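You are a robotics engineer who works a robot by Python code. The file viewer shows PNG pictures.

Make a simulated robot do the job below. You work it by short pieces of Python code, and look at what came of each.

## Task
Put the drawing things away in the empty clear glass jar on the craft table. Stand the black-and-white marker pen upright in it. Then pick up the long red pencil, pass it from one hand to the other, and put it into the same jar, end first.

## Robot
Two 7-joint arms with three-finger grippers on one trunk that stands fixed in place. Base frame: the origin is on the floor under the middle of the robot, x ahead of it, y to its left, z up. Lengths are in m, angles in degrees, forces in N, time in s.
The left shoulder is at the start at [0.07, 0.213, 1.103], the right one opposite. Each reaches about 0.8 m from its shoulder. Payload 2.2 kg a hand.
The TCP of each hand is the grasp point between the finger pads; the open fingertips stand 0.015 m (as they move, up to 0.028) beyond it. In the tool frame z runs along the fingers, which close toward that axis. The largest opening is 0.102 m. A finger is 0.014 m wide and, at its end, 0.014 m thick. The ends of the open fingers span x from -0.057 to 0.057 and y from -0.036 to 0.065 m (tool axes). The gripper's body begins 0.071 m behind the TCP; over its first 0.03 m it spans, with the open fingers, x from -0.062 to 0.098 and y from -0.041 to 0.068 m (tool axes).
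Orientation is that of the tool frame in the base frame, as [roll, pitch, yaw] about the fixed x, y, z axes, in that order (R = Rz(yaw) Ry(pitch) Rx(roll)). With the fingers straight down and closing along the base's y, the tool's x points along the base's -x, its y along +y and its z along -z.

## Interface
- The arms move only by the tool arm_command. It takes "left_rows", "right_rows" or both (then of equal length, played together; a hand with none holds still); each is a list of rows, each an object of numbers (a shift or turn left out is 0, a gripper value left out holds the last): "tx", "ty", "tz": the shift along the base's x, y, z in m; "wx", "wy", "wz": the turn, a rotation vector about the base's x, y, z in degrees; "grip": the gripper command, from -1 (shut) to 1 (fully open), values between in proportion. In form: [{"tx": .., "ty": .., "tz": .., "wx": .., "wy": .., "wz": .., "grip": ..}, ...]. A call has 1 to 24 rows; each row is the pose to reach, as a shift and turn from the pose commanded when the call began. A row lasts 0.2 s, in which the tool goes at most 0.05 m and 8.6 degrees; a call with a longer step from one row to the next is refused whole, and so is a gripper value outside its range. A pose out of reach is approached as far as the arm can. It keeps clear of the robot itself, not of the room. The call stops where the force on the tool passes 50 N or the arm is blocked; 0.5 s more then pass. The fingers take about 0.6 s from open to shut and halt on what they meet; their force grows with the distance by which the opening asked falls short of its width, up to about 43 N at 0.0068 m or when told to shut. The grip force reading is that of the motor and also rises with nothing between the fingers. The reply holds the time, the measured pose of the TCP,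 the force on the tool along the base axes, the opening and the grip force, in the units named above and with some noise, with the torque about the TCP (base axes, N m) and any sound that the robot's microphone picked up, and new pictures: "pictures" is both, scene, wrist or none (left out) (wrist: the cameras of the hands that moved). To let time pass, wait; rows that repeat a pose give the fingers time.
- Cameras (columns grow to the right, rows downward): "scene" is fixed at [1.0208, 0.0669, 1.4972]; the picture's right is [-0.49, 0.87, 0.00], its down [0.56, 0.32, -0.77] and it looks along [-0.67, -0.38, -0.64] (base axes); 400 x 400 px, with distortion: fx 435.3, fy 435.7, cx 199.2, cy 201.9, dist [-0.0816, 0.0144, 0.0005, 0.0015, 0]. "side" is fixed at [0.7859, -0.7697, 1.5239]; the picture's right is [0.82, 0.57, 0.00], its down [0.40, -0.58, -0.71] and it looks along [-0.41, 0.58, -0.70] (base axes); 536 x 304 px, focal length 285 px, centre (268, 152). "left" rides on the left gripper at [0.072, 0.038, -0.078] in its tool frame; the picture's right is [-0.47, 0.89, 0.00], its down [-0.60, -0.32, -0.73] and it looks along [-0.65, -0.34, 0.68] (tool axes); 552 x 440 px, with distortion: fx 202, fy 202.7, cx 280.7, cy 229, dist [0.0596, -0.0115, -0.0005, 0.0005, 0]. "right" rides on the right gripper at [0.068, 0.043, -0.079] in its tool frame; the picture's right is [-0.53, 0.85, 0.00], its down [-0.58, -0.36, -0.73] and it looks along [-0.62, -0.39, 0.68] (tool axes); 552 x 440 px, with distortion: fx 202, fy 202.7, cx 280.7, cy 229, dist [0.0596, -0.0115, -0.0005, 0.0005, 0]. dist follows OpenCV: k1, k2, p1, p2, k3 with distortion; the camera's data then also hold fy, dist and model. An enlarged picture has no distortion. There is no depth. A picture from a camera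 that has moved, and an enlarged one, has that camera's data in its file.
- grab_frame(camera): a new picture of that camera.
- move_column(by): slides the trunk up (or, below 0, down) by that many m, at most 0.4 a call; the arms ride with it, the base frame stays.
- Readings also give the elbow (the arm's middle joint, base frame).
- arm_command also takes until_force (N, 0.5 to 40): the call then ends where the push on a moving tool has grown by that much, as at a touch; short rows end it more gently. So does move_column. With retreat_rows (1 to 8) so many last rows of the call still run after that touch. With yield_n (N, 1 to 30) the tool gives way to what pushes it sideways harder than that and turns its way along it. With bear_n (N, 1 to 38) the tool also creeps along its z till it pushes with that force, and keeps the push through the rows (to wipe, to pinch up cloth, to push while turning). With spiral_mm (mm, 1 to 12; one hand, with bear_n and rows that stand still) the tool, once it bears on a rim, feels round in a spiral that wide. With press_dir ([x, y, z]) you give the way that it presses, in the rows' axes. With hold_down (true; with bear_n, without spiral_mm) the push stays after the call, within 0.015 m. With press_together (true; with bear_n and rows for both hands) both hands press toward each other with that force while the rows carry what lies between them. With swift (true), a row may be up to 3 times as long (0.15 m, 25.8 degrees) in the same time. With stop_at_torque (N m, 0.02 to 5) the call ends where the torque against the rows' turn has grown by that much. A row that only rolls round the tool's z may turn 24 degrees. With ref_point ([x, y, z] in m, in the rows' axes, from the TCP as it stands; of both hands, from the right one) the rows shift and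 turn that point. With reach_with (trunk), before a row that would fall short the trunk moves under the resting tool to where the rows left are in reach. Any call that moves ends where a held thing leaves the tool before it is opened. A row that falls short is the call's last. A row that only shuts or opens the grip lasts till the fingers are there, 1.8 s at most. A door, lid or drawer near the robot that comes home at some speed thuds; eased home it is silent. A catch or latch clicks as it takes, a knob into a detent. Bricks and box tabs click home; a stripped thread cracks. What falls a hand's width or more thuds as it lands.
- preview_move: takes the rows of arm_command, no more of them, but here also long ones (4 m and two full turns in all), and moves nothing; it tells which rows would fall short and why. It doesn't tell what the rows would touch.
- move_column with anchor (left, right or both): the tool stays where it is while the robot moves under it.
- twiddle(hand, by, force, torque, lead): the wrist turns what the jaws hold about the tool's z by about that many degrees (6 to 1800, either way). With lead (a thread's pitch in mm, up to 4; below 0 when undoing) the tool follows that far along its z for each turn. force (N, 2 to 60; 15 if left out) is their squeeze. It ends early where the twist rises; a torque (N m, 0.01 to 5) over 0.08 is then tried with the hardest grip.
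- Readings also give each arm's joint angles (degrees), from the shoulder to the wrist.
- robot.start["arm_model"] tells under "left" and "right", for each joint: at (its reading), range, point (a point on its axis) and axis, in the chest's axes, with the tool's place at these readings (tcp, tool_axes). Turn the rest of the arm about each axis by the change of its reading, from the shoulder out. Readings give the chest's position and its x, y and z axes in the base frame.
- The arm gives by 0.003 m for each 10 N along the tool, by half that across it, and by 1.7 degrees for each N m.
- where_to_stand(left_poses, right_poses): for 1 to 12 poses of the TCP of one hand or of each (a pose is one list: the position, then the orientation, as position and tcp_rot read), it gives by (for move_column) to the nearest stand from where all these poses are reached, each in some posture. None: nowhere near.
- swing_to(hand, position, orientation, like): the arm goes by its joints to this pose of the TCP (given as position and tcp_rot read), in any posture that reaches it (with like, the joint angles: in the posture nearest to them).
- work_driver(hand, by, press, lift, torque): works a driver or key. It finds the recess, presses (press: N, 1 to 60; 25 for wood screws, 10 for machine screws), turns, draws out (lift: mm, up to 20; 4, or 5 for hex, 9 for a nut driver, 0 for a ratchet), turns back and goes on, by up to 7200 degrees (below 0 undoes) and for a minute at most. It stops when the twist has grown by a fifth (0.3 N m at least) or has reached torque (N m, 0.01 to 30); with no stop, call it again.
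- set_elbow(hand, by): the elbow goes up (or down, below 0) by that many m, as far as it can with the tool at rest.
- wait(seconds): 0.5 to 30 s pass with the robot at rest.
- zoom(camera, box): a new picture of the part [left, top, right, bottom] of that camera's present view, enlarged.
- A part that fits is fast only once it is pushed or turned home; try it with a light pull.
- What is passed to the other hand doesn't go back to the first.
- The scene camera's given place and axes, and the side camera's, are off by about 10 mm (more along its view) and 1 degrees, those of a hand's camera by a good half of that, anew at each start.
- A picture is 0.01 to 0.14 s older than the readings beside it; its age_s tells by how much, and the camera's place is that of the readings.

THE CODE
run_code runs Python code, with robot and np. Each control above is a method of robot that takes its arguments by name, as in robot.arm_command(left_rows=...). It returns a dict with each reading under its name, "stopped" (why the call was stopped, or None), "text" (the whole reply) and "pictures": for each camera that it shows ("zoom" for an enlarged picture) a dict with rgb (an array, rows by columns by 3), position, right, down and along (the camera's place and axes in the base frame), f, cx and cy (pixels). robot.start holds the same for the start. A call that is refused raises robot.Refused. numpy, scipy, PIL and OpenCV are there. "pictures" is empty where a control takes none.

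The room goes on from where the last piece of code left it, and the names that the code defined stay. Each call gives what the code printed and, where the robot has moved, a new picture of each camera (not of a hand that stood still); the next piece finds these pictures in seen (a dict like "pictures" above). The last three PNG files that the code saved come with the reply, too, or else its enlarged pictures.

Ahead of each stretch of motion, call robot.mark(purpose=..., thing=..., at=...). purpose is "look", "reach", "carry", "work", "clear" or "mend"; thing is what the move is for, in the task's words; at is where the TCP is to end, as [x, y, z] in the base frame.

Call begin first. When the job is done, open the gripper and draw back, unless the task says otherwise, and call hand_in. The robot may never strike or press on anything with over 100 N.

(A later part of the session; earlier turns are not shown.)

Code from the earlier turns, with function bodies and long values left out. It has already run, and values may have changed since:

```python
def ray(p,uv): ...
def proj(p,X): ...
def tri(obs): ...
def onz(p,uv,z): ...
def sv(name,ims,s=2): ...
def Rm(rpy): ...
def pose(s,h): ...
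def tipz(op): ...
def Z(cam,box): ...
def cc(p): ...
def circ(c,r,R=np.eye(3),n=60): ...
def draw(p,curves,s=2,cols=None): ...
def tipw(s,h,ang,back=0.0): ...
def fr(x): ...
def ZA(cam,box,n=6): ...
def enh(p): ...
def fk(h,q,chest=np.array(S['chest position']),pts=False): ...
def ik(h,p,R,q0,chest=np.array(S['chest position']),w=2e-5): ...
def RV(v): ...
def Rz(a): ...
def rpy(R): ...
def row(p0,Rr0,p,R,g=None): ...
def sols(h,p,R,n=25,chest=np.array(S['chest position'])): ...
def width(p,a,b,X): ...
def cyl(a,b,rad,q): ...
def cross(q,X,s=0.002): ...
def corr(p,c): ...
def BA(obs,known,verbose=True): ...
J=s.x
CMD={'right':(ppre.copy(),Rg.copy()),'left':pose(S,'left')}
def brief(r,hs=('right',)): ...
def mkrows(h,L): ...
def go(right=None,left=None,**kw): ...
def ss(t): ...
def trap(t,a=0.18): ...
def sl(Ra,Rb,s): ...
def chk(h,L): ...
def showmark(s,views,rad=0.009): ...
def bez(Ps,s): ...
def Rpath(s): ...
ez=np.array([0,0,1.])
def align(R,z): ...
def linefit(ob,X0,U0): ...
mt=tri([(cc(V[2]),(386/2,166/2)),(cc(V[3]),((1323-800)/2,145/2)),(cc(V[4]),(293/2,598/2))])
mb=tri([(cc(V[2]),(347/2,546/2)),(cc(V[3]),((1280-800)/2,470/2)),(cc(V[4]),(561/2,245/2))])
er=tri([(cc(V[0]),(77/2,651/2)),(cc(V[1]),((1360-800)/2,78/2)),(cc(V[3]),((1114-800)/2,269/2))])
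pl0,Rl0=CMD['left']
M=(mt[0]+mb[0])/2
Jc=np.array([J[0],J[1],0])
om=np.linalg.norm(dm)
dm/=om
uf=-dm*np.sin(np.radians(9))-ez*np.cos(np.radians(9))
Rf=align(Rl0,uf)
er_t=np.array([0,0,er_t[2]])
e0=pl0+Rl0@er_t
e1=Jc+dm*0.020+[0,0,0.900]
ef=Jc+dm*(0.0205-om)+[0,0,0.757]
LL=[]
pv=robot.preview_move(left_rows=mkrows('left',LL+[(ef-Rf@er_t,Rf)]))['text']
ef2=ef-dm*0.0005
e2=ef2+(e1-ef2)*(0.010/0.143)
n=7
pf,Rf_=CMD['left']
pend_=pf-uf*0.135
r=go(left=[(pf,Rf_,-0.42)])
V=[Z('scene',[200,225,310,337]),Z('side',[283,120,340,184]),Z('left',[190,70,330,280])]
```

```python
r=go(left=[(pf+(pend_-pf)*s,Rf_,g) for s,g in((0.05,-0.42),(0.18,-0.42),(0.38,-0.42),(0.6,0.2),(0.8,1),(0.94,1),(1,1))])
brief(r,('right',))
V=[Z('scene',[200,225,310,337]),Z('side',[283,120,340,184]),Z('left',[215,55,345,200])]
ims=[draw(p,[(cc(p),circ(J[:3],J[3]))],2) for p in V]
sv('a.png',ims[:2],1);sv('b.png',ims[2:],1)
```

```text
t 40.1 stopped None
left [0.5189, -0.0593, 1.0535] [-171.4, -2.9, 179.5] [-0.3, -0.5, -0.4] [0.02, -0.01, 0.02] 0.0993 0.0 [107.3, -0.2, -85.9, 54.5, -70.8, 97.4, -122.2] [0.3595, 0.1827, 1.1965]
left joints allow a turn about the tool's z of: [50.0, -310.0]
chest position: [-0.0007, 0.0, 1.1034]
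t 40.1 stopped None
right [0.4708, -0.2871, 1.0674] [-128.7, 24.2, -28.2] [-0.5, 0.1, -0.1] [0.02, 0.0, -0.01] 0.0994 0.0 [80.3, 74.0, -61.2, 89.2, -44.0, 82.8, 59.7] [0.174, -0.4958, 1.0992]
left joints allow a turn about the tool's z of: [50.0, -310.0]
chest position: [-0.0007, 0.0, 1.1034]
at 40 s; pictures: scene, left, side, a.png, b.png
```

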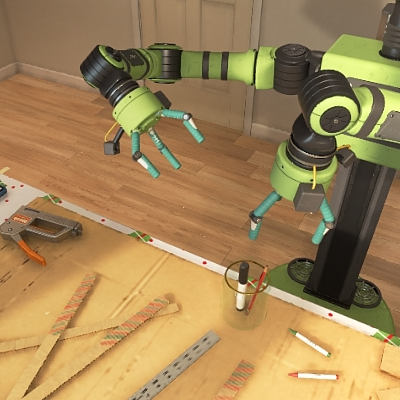

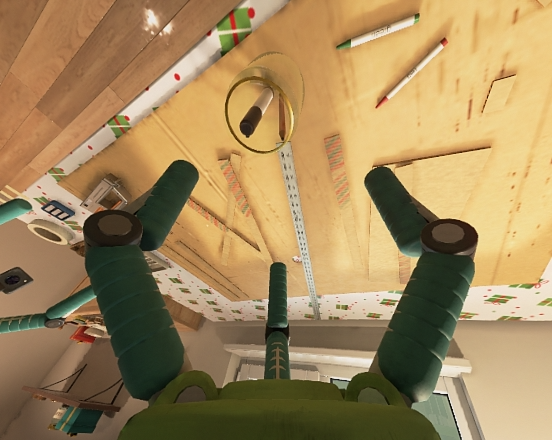

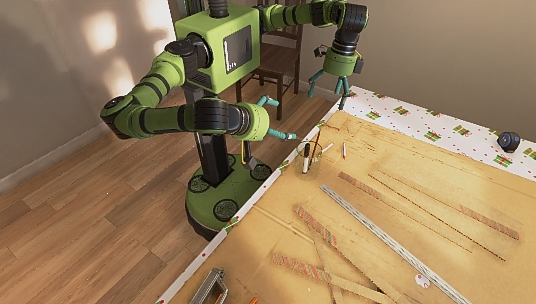

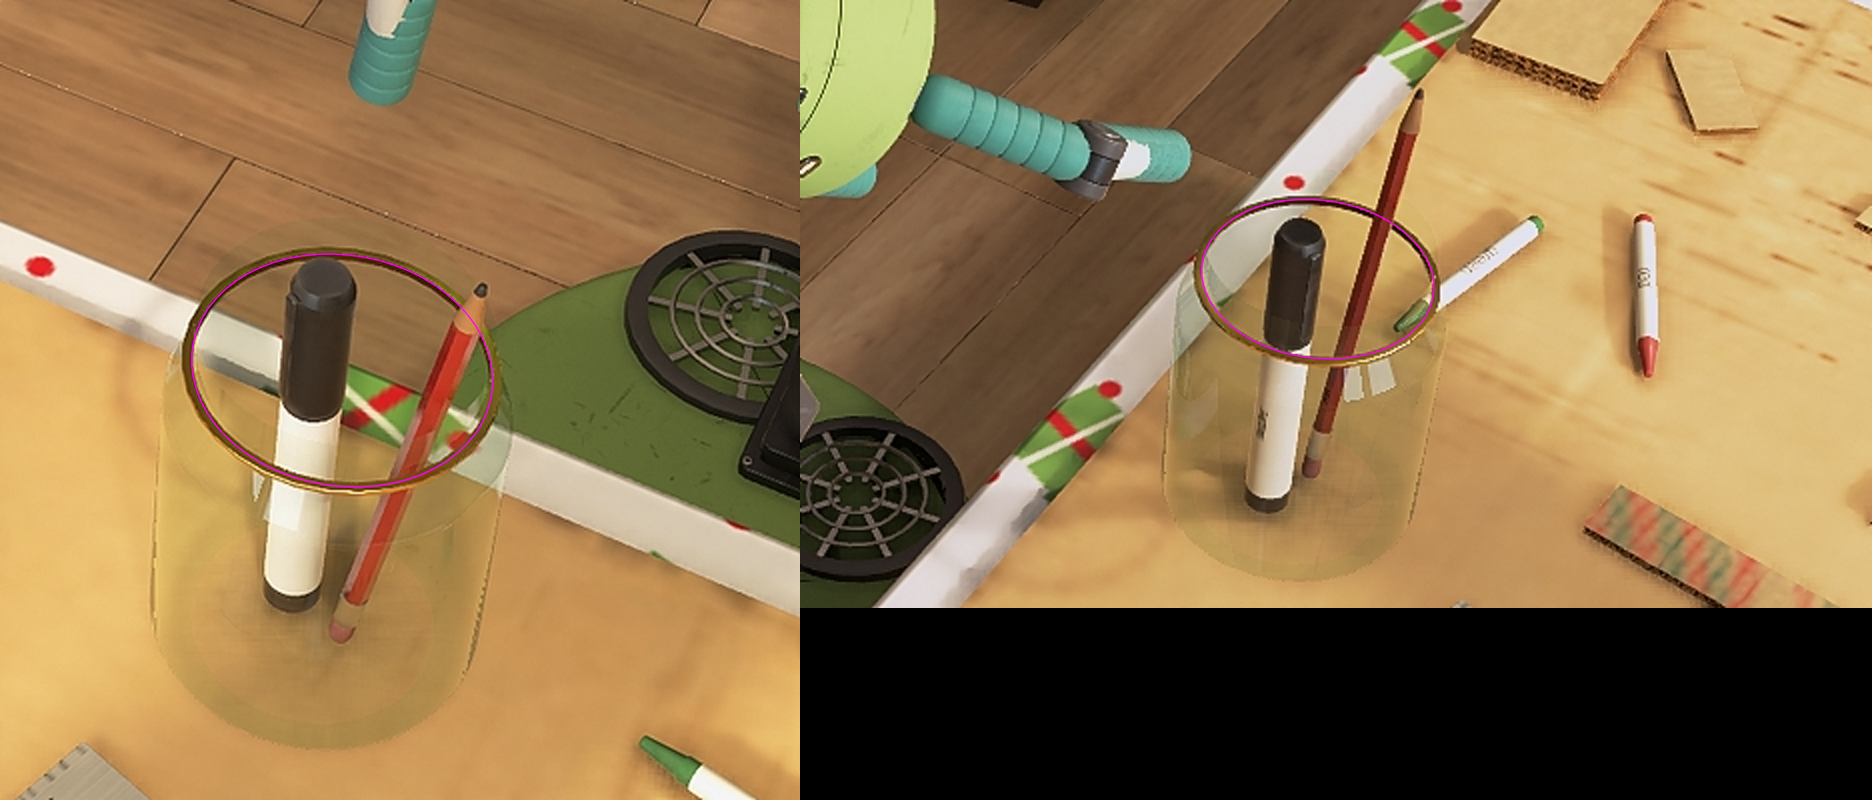

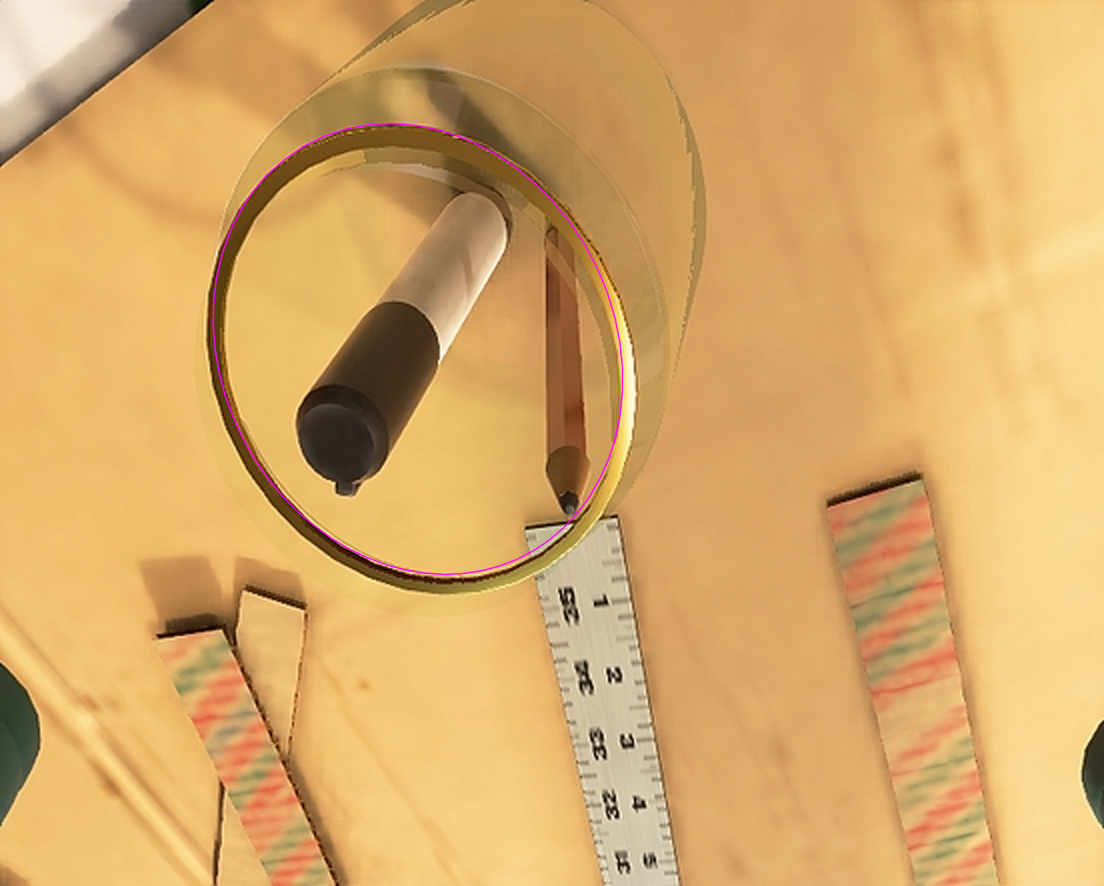

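Request:
hand_in()

```text
Handed in.
```

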